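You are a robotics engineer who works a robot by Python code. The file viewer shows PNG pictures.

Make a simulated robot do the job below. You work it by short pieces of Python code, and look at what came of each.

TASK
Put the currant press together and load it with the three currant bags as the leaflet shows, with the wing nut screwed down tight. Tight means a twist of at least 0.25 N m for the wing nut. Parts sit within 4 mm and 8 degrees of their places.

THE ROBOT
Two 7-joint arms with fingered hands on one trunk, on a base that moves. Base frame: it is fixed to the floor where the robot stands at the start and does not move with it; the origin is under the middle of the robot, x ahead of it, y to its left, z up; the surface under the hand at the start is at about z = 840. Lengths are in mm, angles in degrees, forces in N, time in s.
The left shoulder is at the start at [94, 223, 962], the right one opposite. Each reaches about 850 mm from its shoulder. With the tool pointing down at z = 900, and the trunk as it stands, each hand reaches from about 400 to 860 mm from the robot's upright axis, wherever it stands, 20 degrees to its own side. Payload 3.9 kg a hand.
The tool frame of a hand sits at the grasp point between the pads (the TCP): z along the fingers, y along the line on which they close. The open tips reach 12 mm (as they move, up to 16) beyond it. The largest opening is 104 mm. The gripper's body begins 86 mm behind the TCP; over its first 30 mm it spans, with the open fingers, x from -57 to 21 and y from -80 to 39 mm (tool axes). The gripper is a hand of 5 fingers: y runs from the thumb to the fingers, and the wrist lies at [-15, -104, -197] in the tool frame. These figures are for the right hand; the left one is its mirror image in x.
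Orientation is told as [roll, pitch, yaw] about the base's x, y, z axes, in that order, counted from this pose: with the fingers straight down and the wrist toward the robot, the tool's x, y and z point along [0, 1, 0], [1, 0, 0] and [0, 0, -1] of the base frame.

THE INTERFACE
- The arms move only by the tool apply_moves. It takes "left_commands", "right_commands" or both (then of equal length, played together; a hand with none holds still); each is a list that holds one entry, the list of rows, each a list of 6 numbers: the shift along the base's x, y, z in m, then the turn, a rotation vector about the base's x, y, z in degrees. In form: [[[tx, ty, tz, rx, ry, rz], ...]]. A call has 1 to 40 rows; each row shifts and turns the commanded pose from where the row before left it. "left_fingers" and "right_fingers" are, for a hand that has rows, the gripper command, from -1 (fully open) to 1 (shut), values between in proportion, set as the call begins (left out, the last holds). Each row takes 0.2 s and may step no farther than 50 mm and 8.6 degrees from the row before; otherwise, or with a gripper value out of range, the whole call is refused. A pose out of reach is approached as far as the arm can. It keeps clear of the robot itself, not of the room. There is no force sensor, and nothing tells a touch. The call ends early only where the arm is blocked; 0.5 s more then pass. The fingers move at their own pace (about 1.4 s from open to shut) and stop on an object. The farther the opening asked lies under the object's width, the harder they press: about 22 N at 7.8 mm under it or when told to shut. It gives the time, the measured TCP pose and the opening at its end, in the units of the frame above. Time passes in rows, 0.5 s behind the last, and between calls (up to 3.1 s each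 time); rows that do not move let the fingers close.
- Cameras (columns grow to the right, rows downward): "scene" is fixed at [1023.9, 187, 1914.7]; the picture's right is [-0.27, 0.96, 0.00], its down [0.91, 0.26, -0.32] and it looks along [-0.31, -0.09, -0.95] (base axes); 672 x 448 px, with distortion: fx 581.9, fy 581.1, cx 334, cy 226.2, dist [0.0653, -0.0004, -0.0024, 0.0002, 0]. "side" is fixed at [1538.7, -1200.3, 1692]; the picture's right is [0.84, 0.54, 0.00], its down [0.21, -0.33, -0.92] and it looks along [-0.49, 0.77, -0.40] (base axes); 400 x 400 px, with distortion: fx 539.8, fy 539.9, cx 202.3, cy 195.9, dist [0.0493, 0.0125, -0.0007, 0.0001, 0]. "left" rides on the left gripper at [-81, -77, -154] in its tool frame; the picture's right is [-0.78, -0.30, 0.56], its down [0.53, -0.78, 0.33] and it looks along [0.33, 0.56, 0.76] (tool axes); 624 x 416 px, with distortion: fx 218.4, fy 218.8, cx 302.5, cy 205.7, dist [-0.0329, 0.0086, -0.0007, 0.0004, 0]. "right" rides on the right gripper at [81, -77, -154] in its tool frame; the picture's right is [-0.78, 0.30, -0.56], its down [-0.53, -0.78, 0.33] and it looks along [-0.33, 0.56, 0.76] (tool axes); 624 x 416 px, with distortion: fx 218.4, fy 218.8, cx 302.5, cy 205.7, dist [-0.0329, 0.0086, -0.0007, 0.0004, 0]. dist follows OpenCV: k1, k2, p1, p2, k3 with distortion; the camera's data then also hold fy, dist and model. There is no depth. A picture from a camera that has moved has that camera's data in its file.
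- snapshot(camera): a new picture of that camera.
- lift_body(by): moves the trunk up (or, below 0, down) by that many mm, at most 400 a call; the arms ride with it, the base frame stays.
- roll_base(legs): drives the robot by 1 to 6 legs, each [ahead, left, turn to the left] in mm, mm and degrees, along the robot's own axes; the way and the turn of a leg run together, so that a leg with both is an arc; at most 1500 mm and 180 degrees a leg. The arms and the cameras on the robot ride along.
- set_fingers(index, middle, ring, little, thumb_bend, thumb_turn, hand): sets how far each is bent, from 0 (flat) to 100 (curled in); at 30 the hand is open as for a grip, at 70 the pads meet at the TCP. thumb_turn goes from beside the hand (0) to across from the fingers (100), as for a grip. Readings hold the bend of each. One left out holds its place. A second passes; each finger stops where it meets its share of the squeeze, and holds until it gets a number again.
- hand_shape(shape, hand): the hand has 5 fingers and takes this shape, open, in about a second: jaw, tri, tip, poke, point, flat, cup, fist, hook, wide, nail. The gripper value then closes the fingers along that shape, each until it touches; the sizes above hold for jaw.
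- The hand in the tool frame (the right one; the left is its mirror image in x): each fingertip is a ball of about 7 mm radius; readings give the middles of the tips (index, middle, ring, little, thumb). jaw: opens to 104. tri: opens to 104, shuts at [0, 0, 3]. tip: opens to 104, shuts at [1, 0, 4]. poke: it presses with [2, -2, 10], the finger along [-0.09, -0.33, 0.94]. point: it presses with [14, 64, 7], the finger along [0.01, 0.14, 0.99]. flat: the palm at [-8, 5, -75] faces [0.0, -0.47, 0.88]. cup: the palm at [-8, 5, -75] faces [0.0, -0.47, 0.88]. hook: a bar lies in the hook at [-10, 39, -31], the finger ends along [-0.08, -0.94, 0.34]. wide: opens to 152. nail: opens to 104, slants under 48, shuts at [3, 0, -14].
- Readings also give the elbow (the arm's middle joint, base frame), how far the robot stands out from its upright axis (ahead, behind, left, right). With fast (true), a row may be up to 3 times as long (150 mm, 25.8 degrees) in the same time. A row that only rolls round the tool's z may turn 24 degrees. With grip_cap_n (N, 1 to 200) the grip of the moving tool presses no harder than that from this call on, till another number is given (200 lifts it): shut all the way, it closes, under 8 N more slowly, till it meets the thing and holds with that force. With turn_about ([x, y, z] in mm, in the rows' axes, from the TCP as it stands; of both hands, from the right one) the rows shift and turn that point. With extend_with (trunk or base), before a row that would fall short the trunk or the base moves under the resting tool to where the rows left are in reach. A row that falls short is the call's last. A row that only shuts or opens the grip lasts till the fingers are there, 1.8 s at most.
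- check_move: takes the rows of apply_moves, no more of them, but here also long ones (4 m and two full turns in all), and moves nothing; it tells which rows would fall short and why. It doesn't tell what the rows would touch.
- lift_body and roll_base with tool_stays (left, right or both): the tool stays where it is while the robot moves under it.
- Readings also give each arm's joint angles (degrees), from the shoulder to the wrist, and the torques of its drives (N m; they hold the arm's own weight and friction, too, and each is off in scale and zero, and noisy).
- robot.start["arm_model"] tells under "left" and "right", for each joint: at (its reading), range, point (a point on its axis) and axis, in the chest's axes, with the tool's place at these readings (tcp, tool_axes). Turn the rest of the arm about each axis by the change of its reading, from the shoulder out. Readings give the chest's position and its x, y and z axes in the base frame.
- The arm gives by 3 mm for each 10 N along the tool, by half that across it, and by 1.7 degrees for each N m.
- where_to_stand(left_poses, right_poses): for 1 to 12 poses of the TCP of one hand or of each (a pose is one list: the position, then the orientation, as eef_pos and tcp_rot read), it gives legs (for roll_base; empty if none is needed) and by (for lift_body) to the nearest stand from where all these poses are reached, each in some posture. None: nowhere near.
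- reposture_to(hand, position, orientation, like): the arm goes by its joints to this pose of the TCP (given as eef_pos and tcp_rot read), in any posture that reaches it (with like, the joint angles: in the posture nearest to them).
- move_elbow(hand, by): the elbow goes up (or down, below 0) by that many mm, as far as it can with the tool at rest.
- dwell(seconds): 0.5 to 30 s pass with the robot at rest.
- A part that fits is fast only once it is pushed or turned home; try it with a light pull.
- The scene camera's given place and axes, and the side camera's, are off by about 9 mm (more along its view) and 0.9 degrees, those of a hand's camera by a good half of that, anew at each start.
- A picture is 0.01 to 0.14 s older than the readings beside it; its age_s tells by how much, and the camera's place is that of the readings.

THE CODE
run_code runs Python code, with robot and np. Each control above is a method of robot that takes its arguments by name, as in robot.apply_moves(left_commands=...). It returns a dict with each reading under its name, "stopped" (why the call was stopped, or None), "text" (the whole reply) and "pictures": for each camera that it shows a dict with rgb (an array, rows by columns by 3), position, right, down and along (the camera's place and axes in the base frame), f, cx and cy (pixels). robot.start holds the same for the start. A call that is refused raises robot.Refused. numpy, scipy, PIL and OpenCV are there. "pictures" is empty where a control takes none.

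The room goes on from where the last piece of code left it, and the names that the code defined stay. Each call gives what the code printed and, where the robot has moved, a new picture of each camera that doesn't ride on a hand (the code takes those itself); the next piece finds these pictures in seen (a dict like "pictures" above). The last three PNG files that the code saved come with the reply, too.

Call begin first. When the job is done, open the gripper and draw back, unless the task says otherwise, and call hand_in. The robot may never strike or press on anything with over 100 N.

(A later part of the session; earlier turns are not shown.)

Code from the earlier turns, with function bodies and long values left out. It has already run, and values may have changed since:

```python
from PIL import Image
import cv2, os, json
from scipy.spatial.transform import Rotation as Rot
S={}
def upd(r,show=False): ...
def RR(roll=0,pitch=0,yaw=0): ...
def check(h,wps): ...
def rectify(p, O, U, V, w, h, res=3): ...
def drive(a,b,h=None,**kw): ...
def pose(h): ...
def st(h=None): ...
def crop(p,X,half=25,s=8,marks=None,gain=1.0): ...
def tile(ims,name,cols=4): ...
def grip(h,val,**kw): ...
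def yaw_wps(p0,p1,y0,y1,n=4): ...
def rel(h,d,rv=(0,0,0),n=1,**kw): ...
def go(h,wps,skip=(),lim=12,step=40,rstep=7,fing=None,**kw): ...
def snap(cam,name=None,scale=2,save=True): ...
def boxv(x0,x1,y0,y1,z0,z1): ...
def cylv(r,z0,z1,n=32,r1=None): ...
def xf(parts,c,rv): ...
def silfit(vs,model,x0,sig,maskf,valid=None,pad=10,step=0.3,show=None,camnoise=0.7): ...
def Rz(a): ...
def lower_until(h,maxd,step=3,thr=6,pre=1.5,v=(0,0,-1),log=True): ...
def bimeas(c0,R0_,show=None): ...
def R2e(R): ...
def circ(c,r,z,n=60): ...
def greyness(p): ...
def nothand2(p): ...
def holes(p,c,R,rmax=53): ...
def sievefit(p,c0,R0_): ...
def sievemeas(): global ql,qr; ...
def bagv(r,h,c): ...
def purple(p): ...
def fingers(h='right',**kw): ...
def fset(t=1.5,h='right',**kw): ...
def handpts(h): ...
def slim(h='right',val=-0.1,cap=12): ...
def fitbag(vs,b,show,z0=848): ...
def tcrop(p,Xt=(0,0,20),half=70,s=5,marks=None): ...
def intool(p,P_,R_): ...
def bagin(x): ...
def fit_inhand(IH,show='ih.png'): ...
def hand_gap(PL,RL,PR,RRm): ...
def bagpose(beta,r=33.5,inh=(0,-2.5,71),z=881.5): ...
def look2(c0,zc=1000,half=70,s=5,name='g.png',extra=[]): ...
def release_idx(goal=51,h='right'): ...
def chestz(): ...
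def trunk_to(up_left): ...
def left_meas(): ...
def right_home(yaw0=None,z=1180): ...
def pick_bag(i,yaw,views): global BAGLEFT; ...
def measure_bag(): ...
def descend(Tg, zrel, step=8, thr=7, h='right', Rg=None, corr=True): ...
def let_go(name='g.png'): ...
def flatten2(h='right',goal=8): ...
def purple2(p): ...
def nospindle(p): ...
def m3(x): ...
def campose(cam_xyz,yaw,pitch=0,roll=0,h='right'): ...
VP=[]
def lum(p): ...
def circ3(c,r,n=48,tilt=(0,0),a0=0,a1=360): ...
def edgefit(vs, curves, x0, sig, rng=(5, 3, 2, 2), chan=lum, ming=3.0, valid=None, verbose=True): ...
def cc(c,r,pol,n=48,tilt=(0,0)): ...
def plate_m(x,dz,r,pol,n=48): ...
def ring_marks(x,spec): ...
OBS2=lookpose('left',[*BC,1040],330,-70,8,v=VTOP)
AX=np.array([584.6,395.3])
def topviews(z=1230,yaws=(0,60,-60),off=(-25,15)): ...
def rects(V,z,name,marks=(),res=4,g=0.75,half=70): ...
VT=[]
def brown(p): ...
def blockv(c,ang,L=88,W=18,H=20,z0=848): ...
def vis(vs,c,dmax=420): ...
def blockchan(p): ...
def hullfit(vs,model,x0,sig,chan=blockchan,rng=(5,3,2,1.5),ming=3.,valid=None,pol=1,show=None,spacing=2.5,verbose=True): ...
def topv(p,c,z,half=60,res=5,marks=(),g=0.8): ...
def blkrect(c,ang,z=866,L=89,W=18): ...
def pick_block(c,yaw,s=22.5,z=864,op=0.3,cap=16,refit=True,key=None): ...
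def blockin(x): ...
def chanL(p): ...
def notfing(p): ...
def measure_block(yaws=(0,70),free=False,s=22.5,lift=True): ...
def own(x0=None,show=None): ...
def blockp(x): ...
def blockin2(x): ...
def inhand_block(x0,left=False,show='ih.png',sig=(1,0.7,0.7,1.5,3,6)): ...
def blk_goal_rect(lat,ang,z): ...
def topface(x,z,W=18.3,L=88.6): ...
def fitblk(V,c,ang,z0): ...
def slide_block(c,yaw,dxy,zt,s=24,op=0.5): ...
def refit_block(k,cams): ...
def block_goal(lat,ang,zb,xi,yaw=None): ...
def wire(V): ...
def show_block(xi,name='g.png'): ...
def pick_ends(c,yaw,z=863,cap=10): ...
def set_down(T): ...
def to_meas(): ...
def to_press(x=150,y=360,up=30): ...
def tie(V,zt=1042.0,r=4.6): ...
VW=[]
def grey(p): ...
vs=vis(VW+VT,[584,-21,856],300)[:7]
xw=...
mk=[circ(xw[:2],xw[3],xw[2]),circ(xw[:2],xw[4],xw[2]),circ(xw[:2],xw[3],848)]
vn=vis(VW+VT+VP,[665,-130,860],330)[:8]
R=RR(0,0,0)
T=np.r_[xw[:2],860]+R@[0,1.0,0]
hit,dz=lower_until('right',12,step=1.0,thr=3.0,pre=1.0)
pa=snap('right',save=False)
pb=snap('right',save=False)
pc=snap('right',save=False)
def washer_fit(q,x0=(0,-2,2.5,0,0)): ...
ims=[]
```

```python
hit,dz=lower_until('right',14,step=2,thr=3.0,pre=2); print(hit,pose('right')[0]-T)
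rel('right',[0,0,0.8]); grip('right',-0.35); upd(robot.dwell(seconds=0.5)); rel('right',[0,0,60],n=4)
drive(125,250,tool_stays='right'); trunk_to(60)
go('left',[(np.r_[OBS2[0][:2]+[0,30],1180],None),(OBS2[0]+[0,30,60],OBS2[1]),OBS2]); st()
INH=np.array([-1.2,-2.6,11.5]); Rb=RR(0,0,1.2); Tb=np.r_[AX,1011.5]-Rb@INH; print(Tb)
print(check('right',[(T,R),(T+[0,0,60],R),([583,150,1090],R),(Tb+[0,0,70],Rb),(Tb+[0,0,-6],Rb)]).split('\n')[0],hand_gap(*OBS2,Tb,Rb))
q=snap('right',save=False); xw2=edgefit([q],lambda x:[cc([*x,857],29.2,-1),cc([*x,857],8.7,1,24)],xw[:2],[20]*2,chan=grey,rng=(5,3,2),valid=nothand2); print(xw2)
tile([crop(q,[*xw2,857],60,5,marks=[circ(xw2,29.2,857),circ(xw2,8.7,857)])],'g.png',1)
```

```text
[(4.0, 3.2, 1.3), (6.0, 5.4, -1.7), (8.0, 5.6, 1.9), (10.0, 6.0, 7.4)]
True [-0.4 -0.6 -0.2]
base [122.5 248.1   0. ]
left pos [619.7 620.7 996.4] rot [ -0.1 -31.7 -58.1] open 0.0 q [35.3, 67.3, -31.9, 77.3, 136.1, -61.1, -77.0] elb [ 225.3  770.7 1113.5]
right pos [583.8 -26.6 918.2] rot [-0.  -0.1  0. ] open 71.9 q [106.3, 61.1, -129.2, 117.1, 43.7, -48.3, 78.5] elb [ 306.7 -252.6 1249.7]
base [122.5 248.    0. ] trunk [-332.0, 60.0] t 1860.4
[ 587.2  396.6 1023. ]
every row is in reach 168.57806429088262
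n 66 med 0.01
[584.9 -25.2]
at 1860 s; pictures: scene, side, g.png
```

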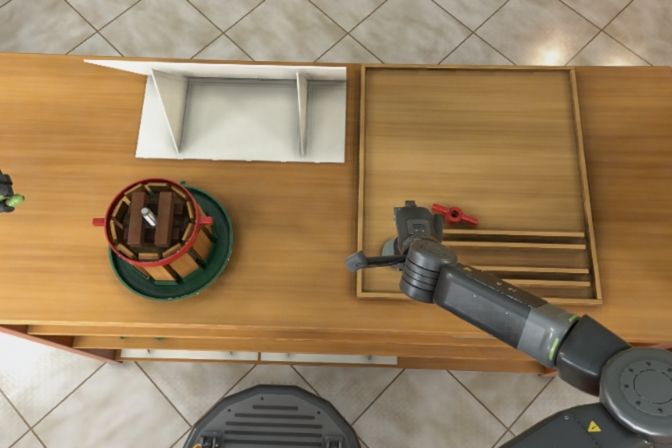

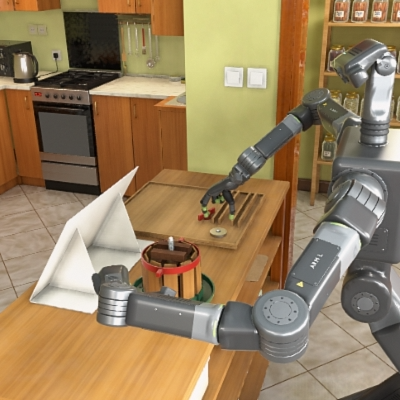

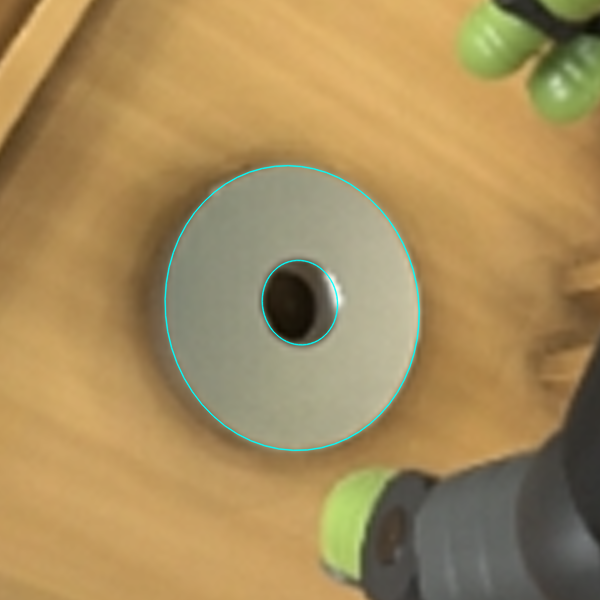

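```python
T=np.r_[584.3,-24.6,860]+R@[0.5,2.0,0]
go('right',[(T+[0,0,35],R)],skip=('tray',)); hit=descend(T,4,step=6,thr=5)
hit,dz=lower_until('right',12,step=1.0,thr=3.0,pre=1.0); print(hit,pose('right')[0]-T)
rel('right',[0,0,0.4])
grip('right',1,grip_cap_n=14); upd(robot.dwell(seconds=1.0)); print(S['right_fingertips'],S['right_opening'])
rel('right',[0,0,12],n=3); q=own(); x=washer_fit(q); print(x,S['right_opening'])
if x[2]<3.3 and 44<S['right_opening']<56:
    P_=pose('right')[0]
    go('right',[(P_+[0,0,50],R,20),([583,150,990],R,35),([585,260,1085],R,35),(Tb+[0,0,62],Rb,25),(Tb+[0,0,42],Rb,10)],skip=('tray','spindle'))
    q=own(); x=washer_fit(q,x); print(x,S['right_opening'])
    P_,R_=pose('right'); cb=P_+R_@(x[:3]+[0,0,9]); print(cb)
    pl=snap('left',save=False); mk=[np.array([[*AX,1000],[*AX,1042]]),circ(cb[:2],29.2,cb[2]),circ(cb[:2],29.2,cb[2]+9),circ(cb[:2],8.7,cb[2]+9)]
    tile([crop(pl,[*AX,1045],42,8,marks=mk),crop(q,[0,0,10],56,6,marks=ring_marks(x,[(0,29.2),(0,8.7)]))],'g.png',2)
```

```text
[(26.8, -1.2), (20.1, -3.4), (15.3, -3.6), (8.4, -3.2), (4.6, -4.2)] xy err [1.8 1.2]
[(2.0, 1.7, 0.7), (3.0, 3.4, -2.2), (4.0, 3.0, -1.4), (5.0, 5.1, 0.5), (6.0, 4.7, 1.2), (7.0, 4.8, 2.3), (8.0, 4.9, 6.9)]
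True [ 1.   0.8 -0.4]
[[9.0, 26.4, 4.2], [-8.4, 26.6, 4.2], [-24.8, -6.6, -57.9], [-35.8, -7.6, -63.5], [-0.1, -37.6, 2.5]] 48.9
[-2.5 -5.2  3.1  0.3 -0.9] 46.2
[-1.4 -5.8  1.8  1.9 -2.8] 45.8
[ 581.6  392.5 1055.3]
at 1879 s; pictures: scene, side, g.png
```

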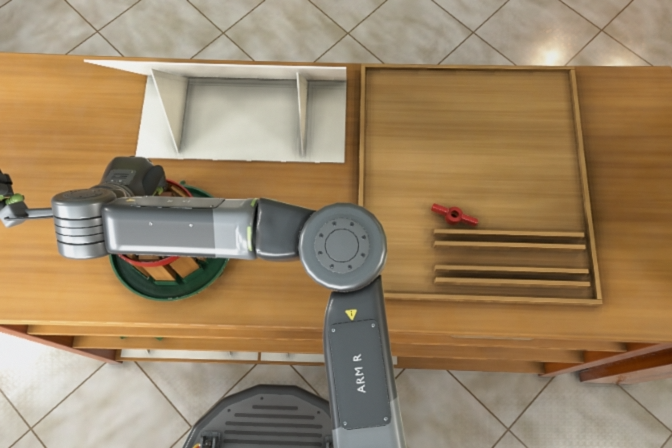

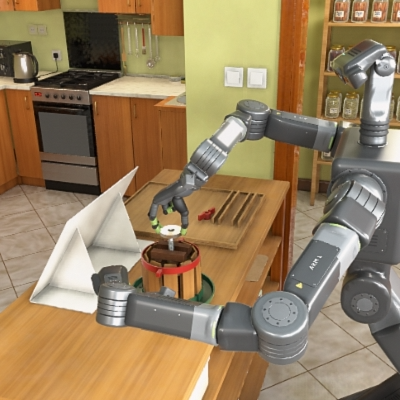

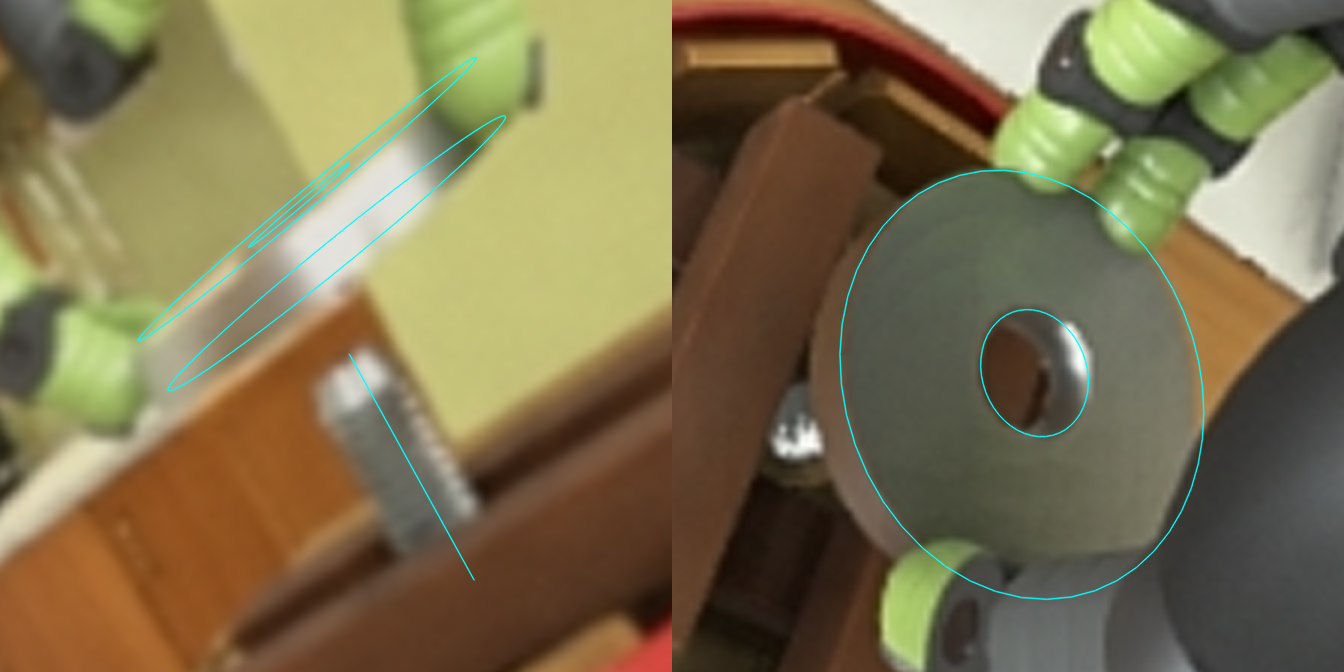

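```python
rel('right',[2.6,2.5,-3],n=2); Tb=Tb+[2.6,2.5,0]
hit=descend(Tb,6,step=4,thr=4.0,corr=False)
if not hit: hit,dz=lower_until('right',10,step=1.3,thr=3.0,pre=1.3)
print(hit,pose('right')[0]-Tb,S['right_opening'])
q=own(); pl=snap('left',save=False)
tile([crop(pl,[*AX,1025],42,8),crop(q,[0,0,10],56,6)],'g.png',2)
```

```text
[(34.5, -0.2), (30.6, -0.6), (26.6, -2.4), (22.4, -1.3), (18.7, 0.2), (15.1, -2.1), (10.6, -0.4), (6.3, -2.2)] xy err [ 1.4 -2.1]
[(2.6, 2.3, 1.4), (3.9, 2.9, 1.9), (5.2, 3.0, 3.2)]
True [ 0.  -2.4  2.1] 44.6
at 1887 s; pictures: scene, side, g.png
```

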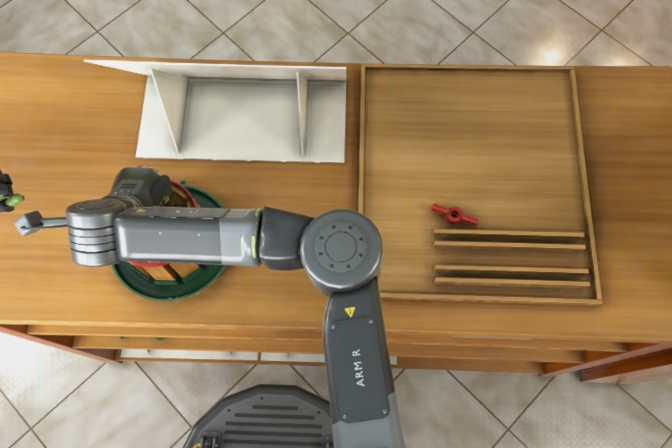

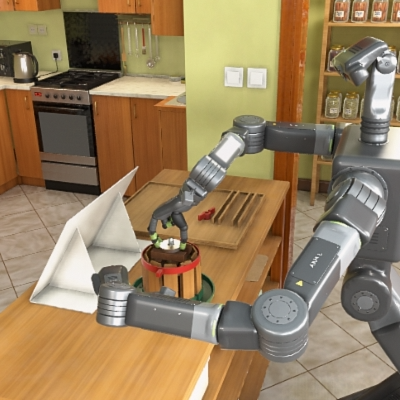

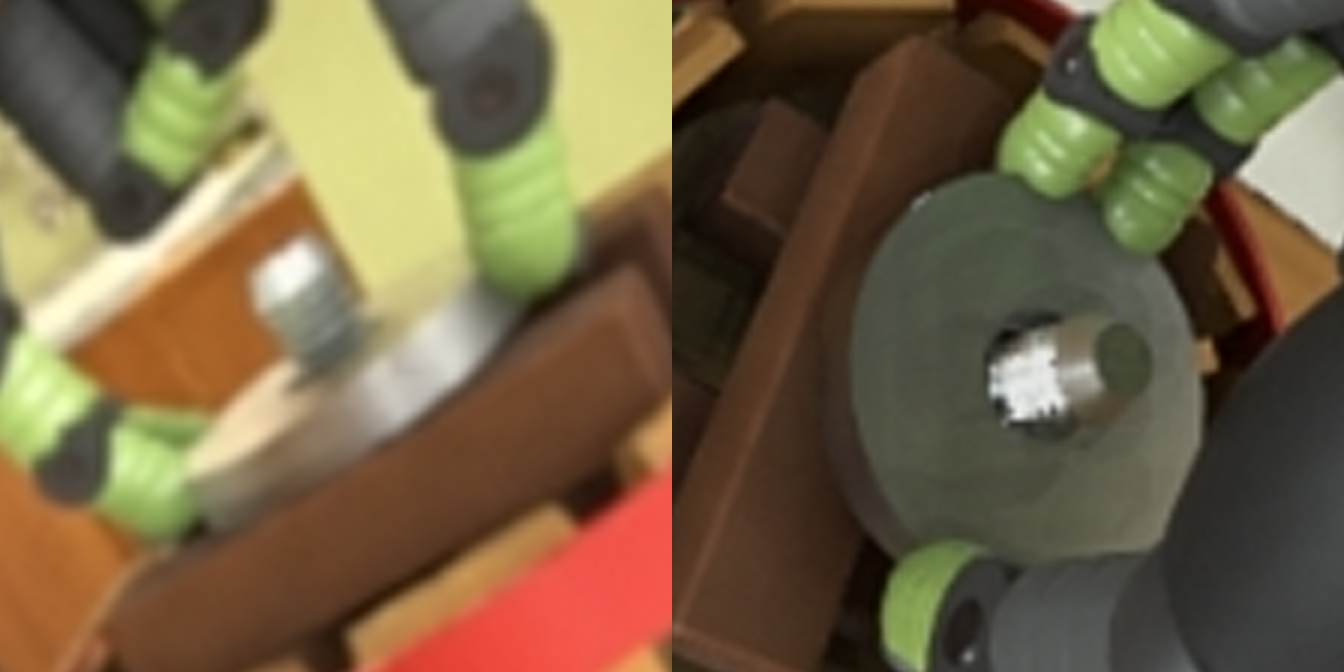

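```python
rel('right',[0,0,1.0]); grip('right',-0.35); upd(robot.dwell(seconds=0.7)); print(S['right_opening'])
rel('right',[0,0,15],n=3); rel('right',[0,0,60],n=4)
pl=snap('left',save=False)
VB=tie(topviews(z=1245,yaws=(-10,40,90),off=(-45,35)))
xw3=edgefit(VB+[pl][:0],lambda x:[cc(x[:3],29.2,-1,48,x[3:5])],[*AX,1021,0,0],[5,5,5,2,2],chan=grey,rng=(4,3,2),valid=nothand2); print(xw3-[*AX,0,0,0])
rects(VB,1011.5,'g2.png',[blk_goal_rect(22.5,91.2,1010),blk_goal_rect(22.5,-88.8,1010)])
def sideview(p,name=None,z0=990,z1=1080,res=9,half=60):
    d=np.r_[AX,0]-p['position']; d[2]=0; d/=np.linalg.norm(d); U=np.array([d[1],-d[0],0]); O=np.r_[AX,z1]-U*half
    im=rectify(p,O,U,np.array([0,0,-1.]),2*half,z1-z0,res).copy()
    for z in range(z0,z1+1,5):
        v=int((z1-z)*res); cv2.line(im,(0,v),(30 if z%10==0 else 14,v),(0,255,255),1); cv2.line(im,(half*res-6,v),(half*res+6,v),(0,255,255),1)
        if z%10==0: cv2.putText(im,str(z),(34,v+4),0,0.45,(0,0,255),1)
    if name: Image.fromarray(im).save(name)
    return im
sideview(pl,'g.png');
```

```text
70.1
tip seen at [-0.9  0.6]
tip seen at [ 0.4 -0.4]
tip seen at [-0.7 -1.5]
n 149 med 0.24
[   0.7    0.9 1022.3   -2.6    0.7]
at 1897 s; pictures: scene, side, g2.png, g.png
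```

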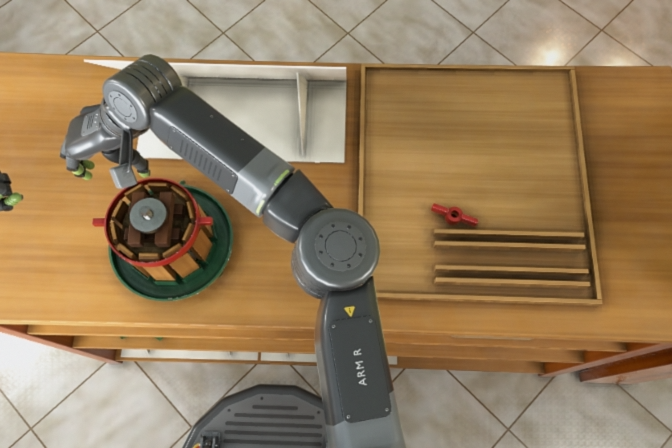

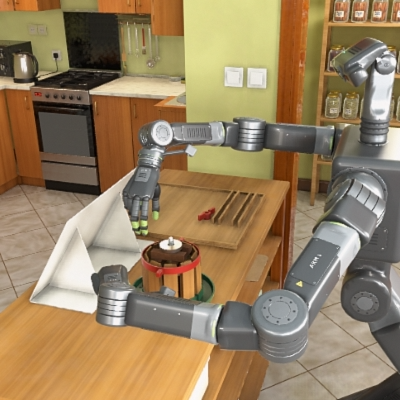

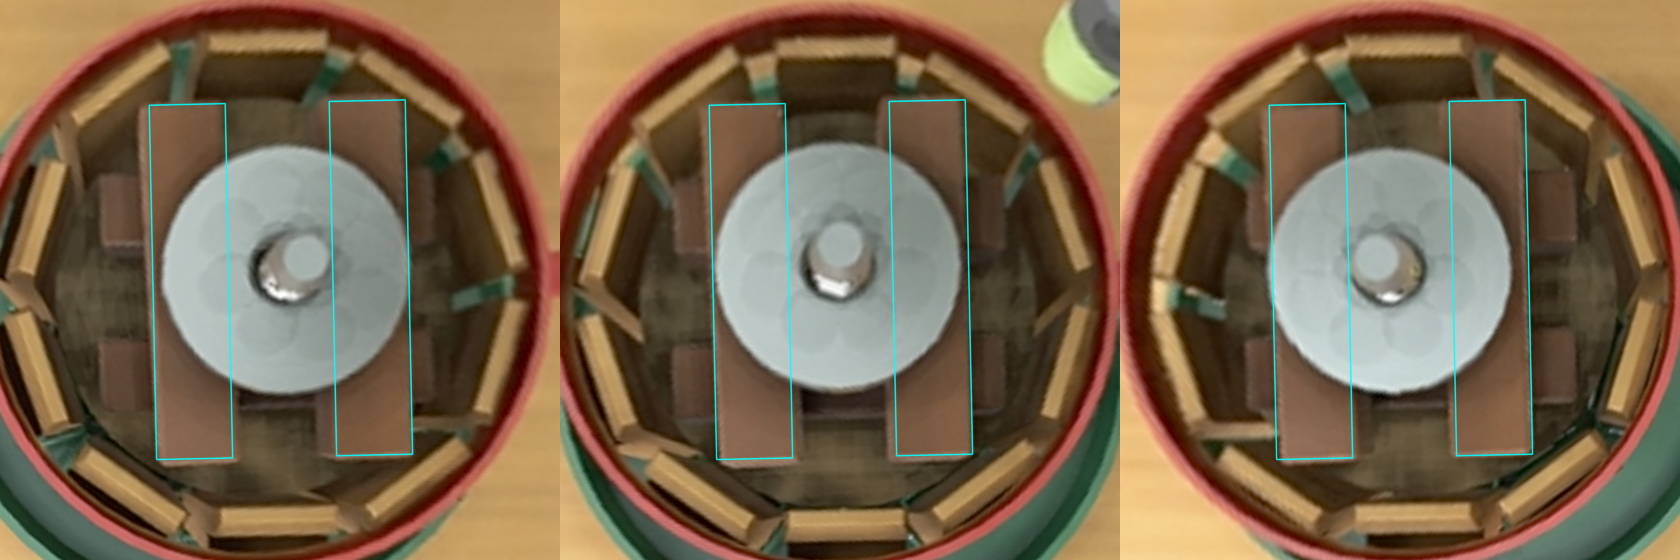

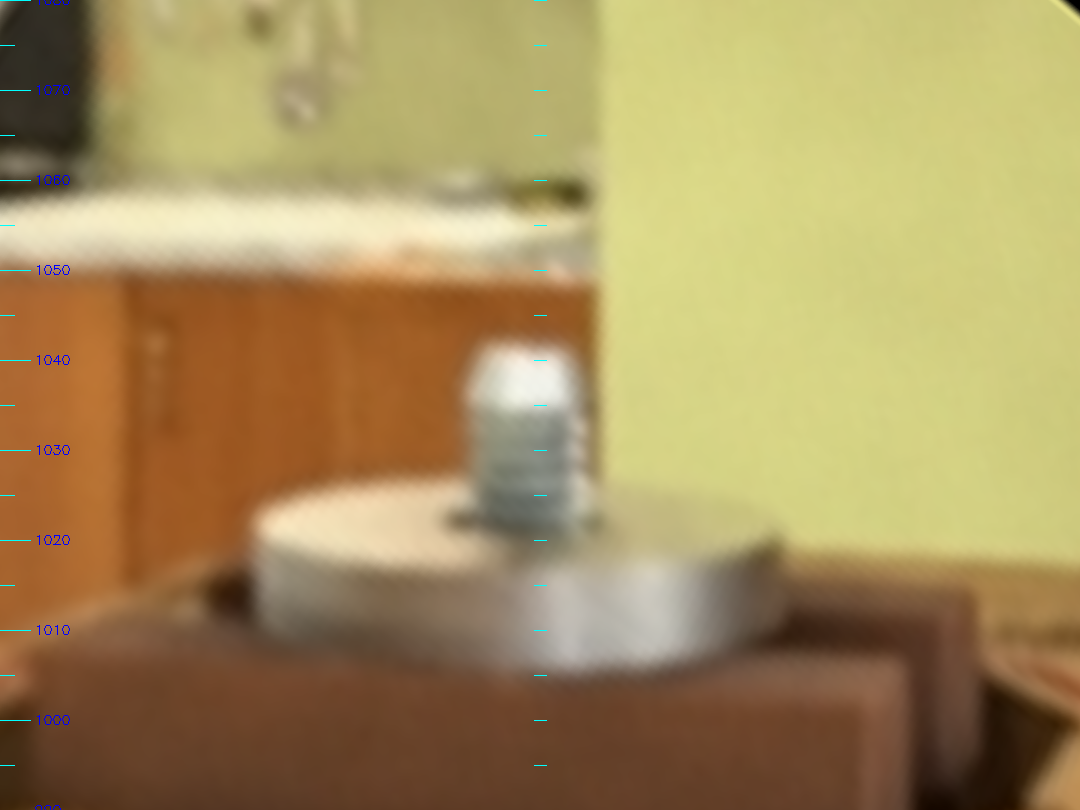

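```python
def nutv(rh=14.5,hh=20,L=44,t=4,w0=6,w1=23):
    return [cylv(rh,0,hh,24),boxv(rh-2,L,-t,t,w0,w1),boxv(-L,-rh+2,-t,t,w0,w1)]
def red2(p):
    f=p['rgb'].astype(np.float32)+3; return np.clip((0.62-f[...,1]/f[...,0])/0.25,0,1)
vn=[p for p in vis(VW+VT+VP,[665,-130,860],330)]
vn=[vn[i] for i in (1,2,3,4,5,6) if i<len(vn)]
xn=silfit(vn,lambda x:xf(nutv(*x[3:9]),[x[0],x[1],848],[0,0,x[2]]),[665,-130,70,14.5,20,44,4,6,23],[10,10,20,3,5,5,2,5,5],red2,valid=lambda p:notfing(p)*nothand2(p),show='g.png'); print(xn)
```

```text
[ 662.6 -130.3   69.9   14.8   18.6   44.     3.8    3.7   23.4]
at 1897 s; pictures: g.png
```

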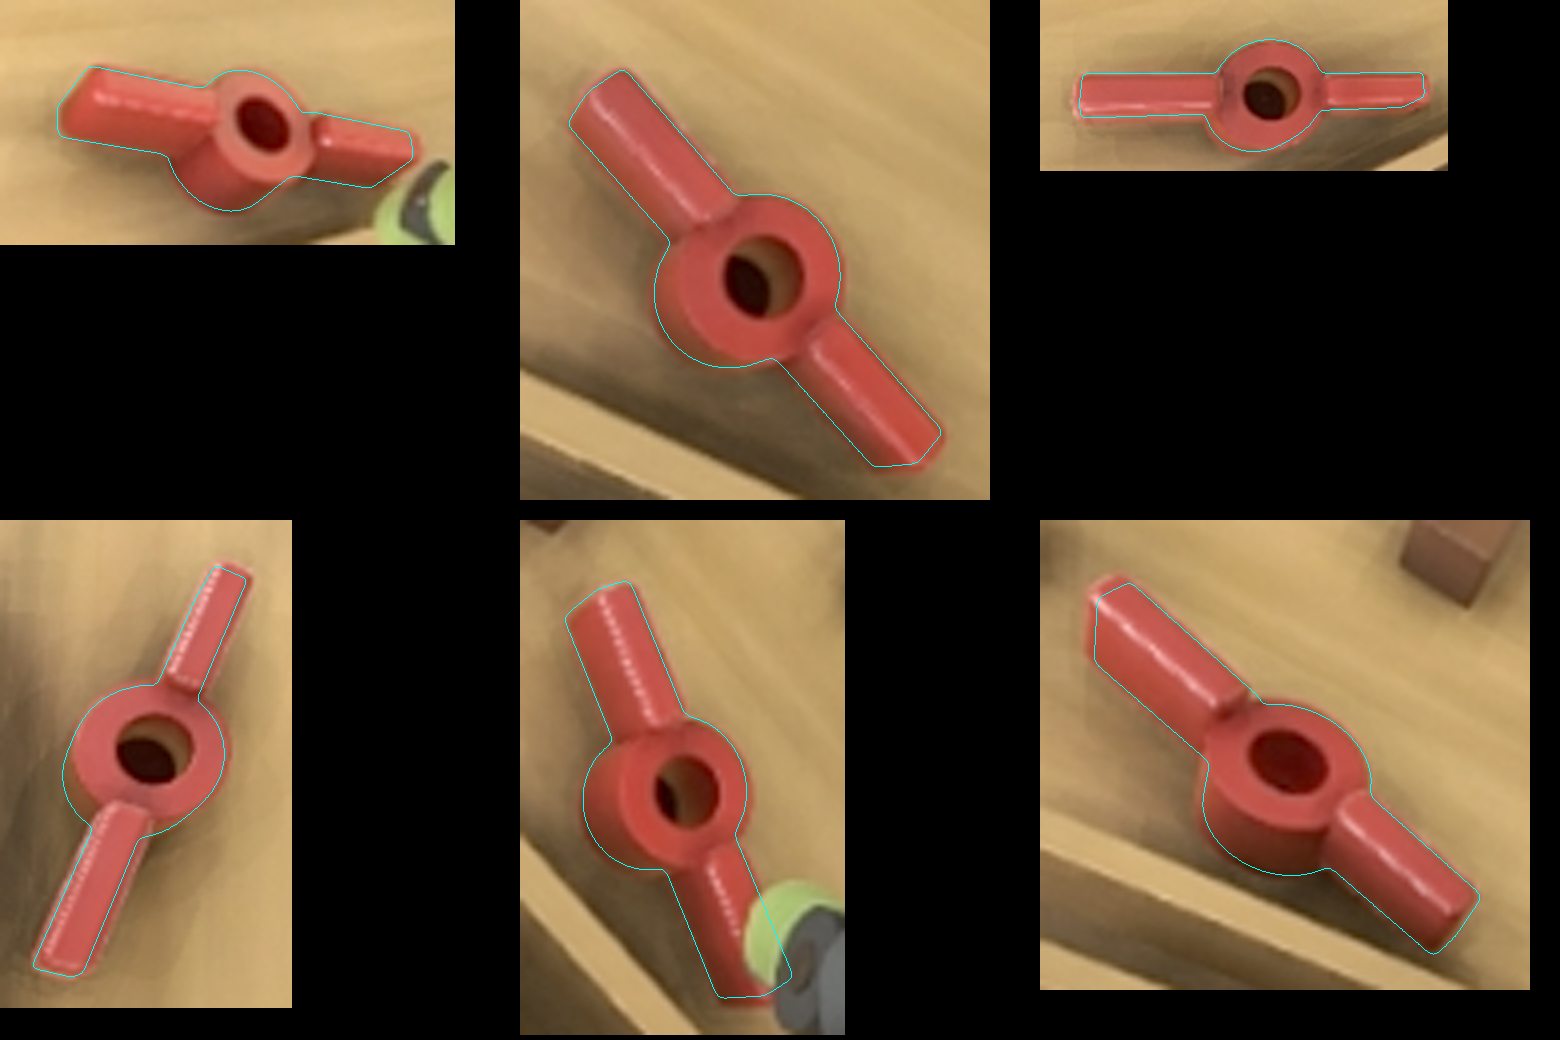

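```python
NUT=(15,19.5,44.8,4.3,4,23.8)
P_,R=pose('right'); go('right',yaw_wps(P_,[620,150,1090],90,0,2)+[([640,-60,1000],RR(0,0,-20))])
V=[]
for c,yaw in [((600,-90,1070),-5),((635,-60,1070),-45),((670,-50,1070),-75)]:
    P_,R=campose(c,yaw); t=check('right',[(P_,R)]).split('\n')[0]
    if not t.startswith('every'): print(c,t); continue
    go('right',[(P_,R)]); V.append(snap('right',save=False))
xn2=silfit(V,lambda x:xf(nutv(*NUT),[x[0],x[1],848],[0,0,x[2]]),xn[:3],[10,10,20],red2,valid=lambda p:notfing(p)*nothand2(p),show='f0.png'); print(xn2,xn[:3])
cn=(xn2[:2]+xn[:2])/2; R=RR(0,0,-42); T=np.r_[cn,863]+R@[0,2.0,0]
grip('right',0.22,grip_cap_n=14); print(S['right_opening'],S['right_fingertips'])
go('right',[(T+[0,0,80],R),(T+[0,0,40],R)],skip=('tray',))
hit=descend(T,0,step=4,thr=4.5); print(hit,pose('right')[0]-T)
pa=snap('right',save=False); tile([tcrop(pa,(0,0,8),70,6)],'g.png',1)
```

```text
[ 661.6 -130.4   69.9] [ 662.6 -130.3   69.9]
40.4 [[8.9, 26.8, 4.5], [-8.2, 26.2, 3.0], [-24.7, -6.9, -54.6], [-36.0, -8.6, -62.4], [0.2, -26.6, 3.0]]
[(34.7, 1.0), (30.2, 1.4), (25.1, 1.6), (21.5, 0.9), (18.0, 0.8), (14.2, 1.7), (8.1, 1.1), (6.3, 2.6), (2.1, 0.2), (0.6, 0.8)] xy err [0.9 0.8]
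False [0.4 0.8 0.6]
at 1917 s; pictures: scene, side, f0.png, g.png
```

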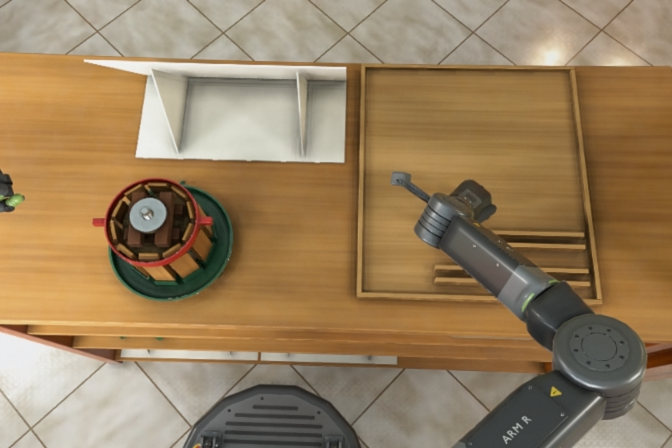

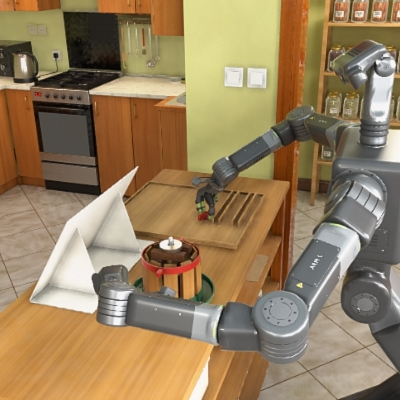

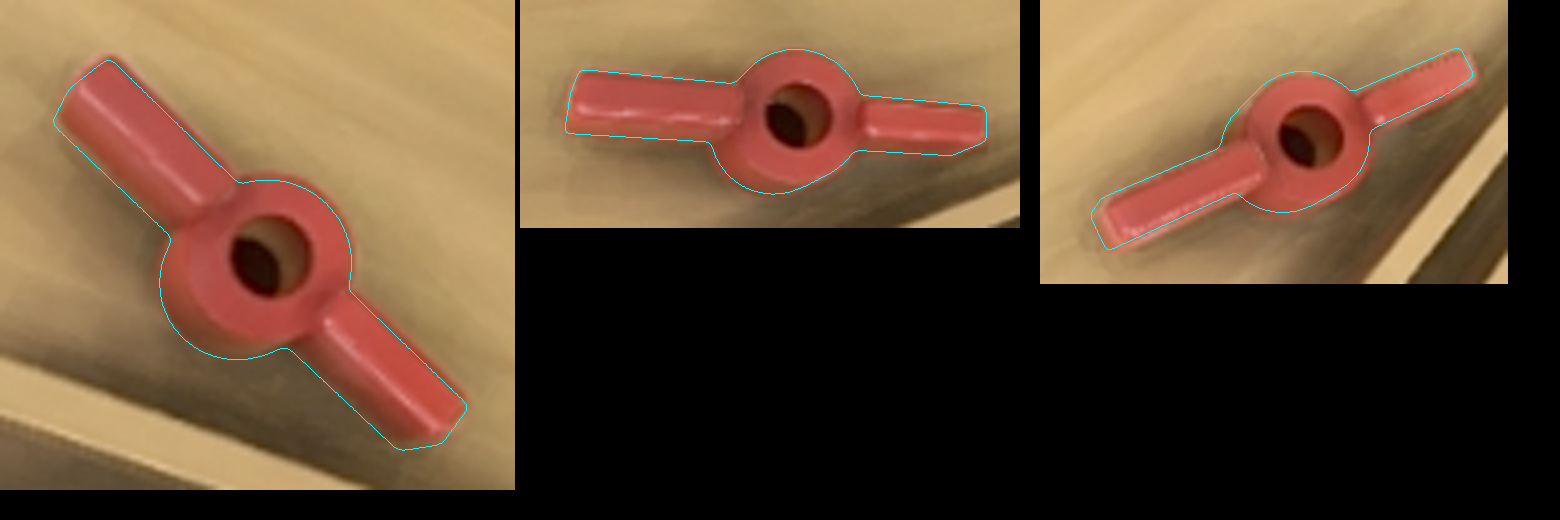

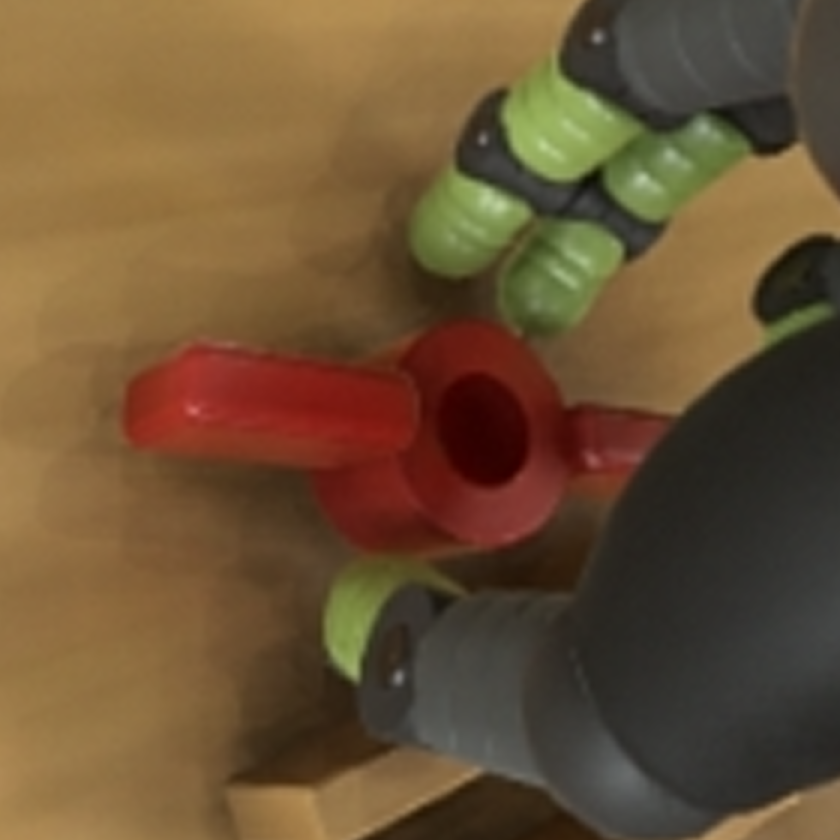

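```python
grip('right',1,grip_cap_n=14); upd(robot.dwell(seconds=1.0)); print(S['right_bend'],S['right_fingertips'],S['right_opening'])
pb=snap('right',save=False)
rel('right',[0,0,12],n=3); upd(robot.dwell(seconds=1.0)); print(S['right_fingertips'],S['right_opening'])
rel('right',[0,0,30],n=3)
def nutin(x):  # x: bottom centre (tool), tilt rx, ry (tool), wing angle in tool (deg)
    Rm=Rot.from_rotvec(np.radians([x[3],x[4],0])).as_matrix()@Rz(x[5])@np.diag([1,-1,-1.]); return xf(nutv(*NUT),x[:3],Rm)
def nut_fit(vs,x0,sig=(3,3,2,3,3,15),show='ih.png'):
    x=silfit(vs,nutin,x0,sig,red2,valid=notfing,show=show); print('nut in hand',x); return x
q=own(); xi=nut_fit([q],[0,-2,15,0,0,-22])
```

```text
[66.0, 65.0, 100.0, 100.0, 57.0, 100.0] [[9.1, 11.5, 4.3], [-8.5, 14.4, 3.8], [-24.5, -5.5, -65.0], [-37.6, -5.6, -70.0], [-0.3, -23.9, 3.4]] 20.6
[[7.8, 12.5, 3.9], [-8.9, 14.4, 4.2], [-24.2, -3.9, -64.2], [-37.6, -5.6, -70.0], [0.2, -23.4, 2.5]] 20.3
nut in hand [ -5.6   1.4  27.4   0.2   5.6 -22.2]
at 1923 s; pictures: scene, side, ih.png
```

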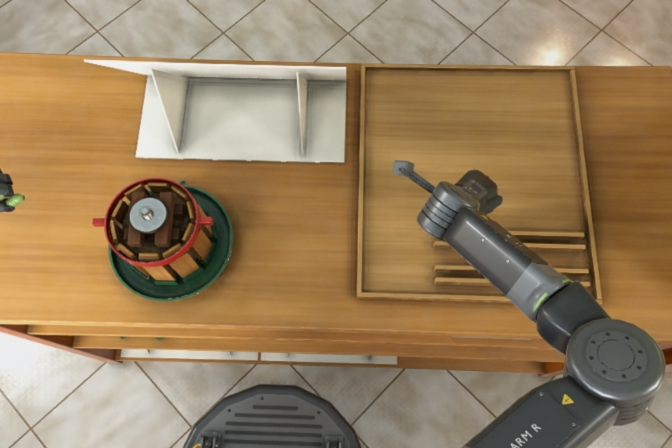

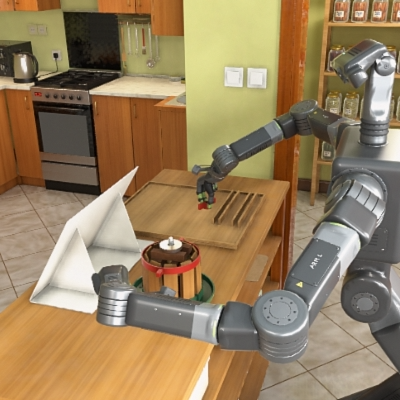

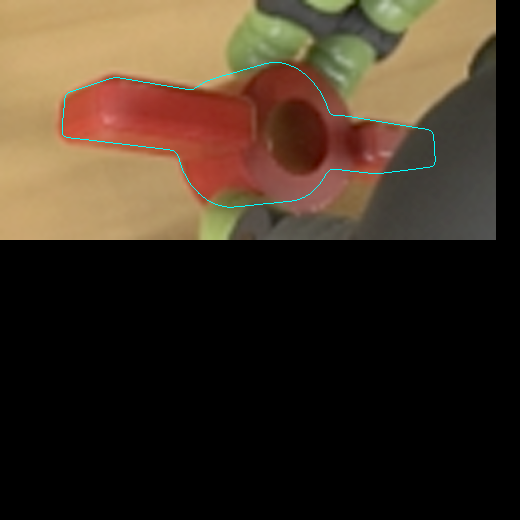

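```python
P_,R=pose('right')
go('right',[(P_+[0,0,60],R,20),([620,50,1030],RR(0,0,-10),30),([590,230,1110],RR(0,0,10),30)],skip=('tray',))
drive(155,375,tool_stays='both'); trunk_to(40)
IH=[]
for yaw in (-10,50,110):
    go('right',[([*AX,1085],RR(0,0,yaw),25)],rstep=5,skip=('spindle',)); upd(robot.dwell(seconds=0.5))
    IH.append(intool(snap('left',save=False),*pose('right')))
q=own()
def red3(p):
    f=cv2.GaussianBlur(p['rgb'].astype(np.float32),(0,0),0.4)+3; return np.clip((0.66-f[...,1]/f[...,0])/0.2,0,1)*np.clip((f[...,2]/f[...,1]-0.62)/0.2,0,1)
xi=silfit(IH+[q],nutin,[0,-4,15,0,0,-22],(3,3,2,3,3,15),red3,valid=notfing,show='ih.png'); print(xi,S['right_fingertips'],S['right_opening'])
st()
```

```text
base [154. 379.   0.]
[ -4.3  -2.3  12.4  -1.6   1.3 -21.1] [[8.1, 11.8, 4.6], [-9.2, 13.7, 2.8], [-24.2, -3.9, -64.2], [-37.6, -5.6, -70.0], [0.5, -23.6, 3.2]] 19.0
left pos [619.9 624.7 997.2] rot [ -0.1 -31.7 -58.1] open 0.0 q [29.9, 67.8, -38.2, 101.4, 127.4, -37.8, -64.9] elb [ 246.2  903.1 1132. ]
right pos [ 584.8  393.7 1084.2] rot [ -0.1  -0.1 110.2] open 19.0 q [90.5, 23.7, -82.9, 85.9, 117.5, -72.3, -50.8] elb [ 472.9   41.6 1245.2]
base [154.  378.9   0. ] trunk [-356.0, 36.0] t 1940.9
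at 1941 s; pictures: scene, side, ih.png
```

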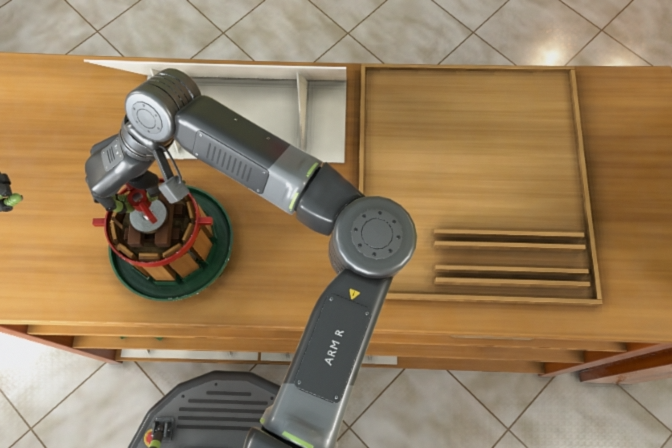

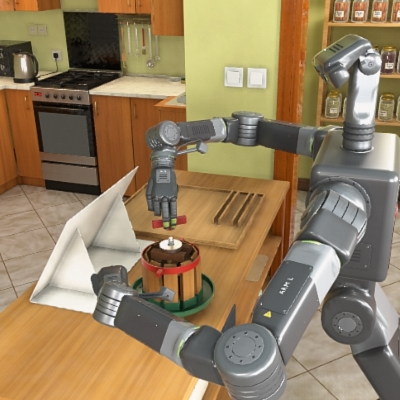

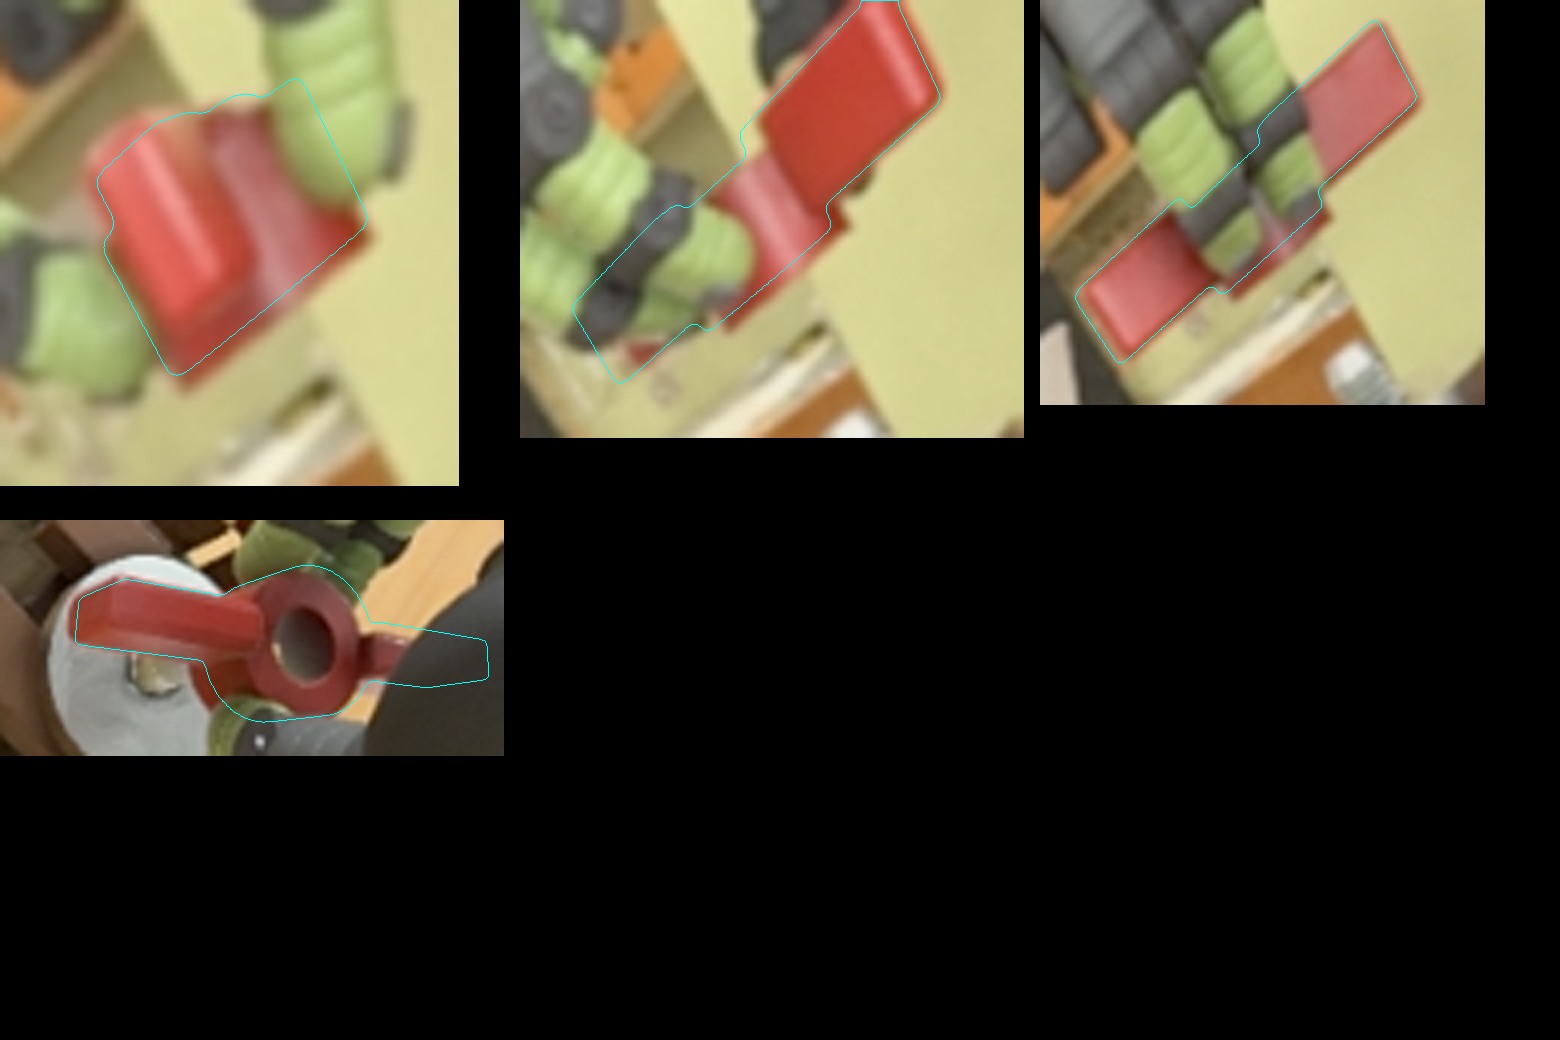

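```python
def redchan(p):
    f=cv2.GaussianBlur(p['rgb'].astype(np.float32),(0,0),0.5); return f[...,0]-f[...,1]
def nut_top(q,x0=(-2.4,-4.4),z=-4.8):
    return edgefit([q],lambda x:[cc([x[0],x[1],z],7.6,1,24),cc([x[0],x[1],z],15,-1,36)],x0,[5,5],chan=redchan,rng=(3,2,2),valid=notfing,verbose=False)
c2=nut_top(q); print(c2)
xi=np.r_[c2,15.2,0,0,-21.5]
def nut_marks(x):
    Rm=Rot.from_rotvec(np.radians([x[3],x[4],0])).as_matrix()@Rz(x[5])@np.diag([1,-1,-1.]); f=lambda V:np.array(V)@Rm.T+x[:3]
    return [f(circ((0,0),15,0)),f(circ((0,0),15,20)),f(circ((0,0),7.6,20))]+[f([[s*15,0,4],[s*45,0,4],[s*45,0,24],[s*15,0,24]]) for s in(-1,1)]
tile([crop(v,[0,0,8],45,9,marks=nut_marks(xi),gain=1.2) for v in IH+[q]],'g.png',2)
Z=1046
def nutT(yaw,z,c=None): 
    c=xi[:2] if c is None else c; R=RR(0,0,yaw); return np.r_[AX,z]-R@[c[0],c[1],0],R
print(check('right',[nutT(y,Z) for y in (140,170,190,200,210,220)]).split('\n')[0])
print(check('right',[nutT(y,Z) for y in (60,10,-30,-60,-70,-80,-90,-100)]).split('\n')[0])
```

```text
[-3.5 -4.2]
every row is in reach
every row is in reach
at 1941 s; pictures: scene, side, g.png
```

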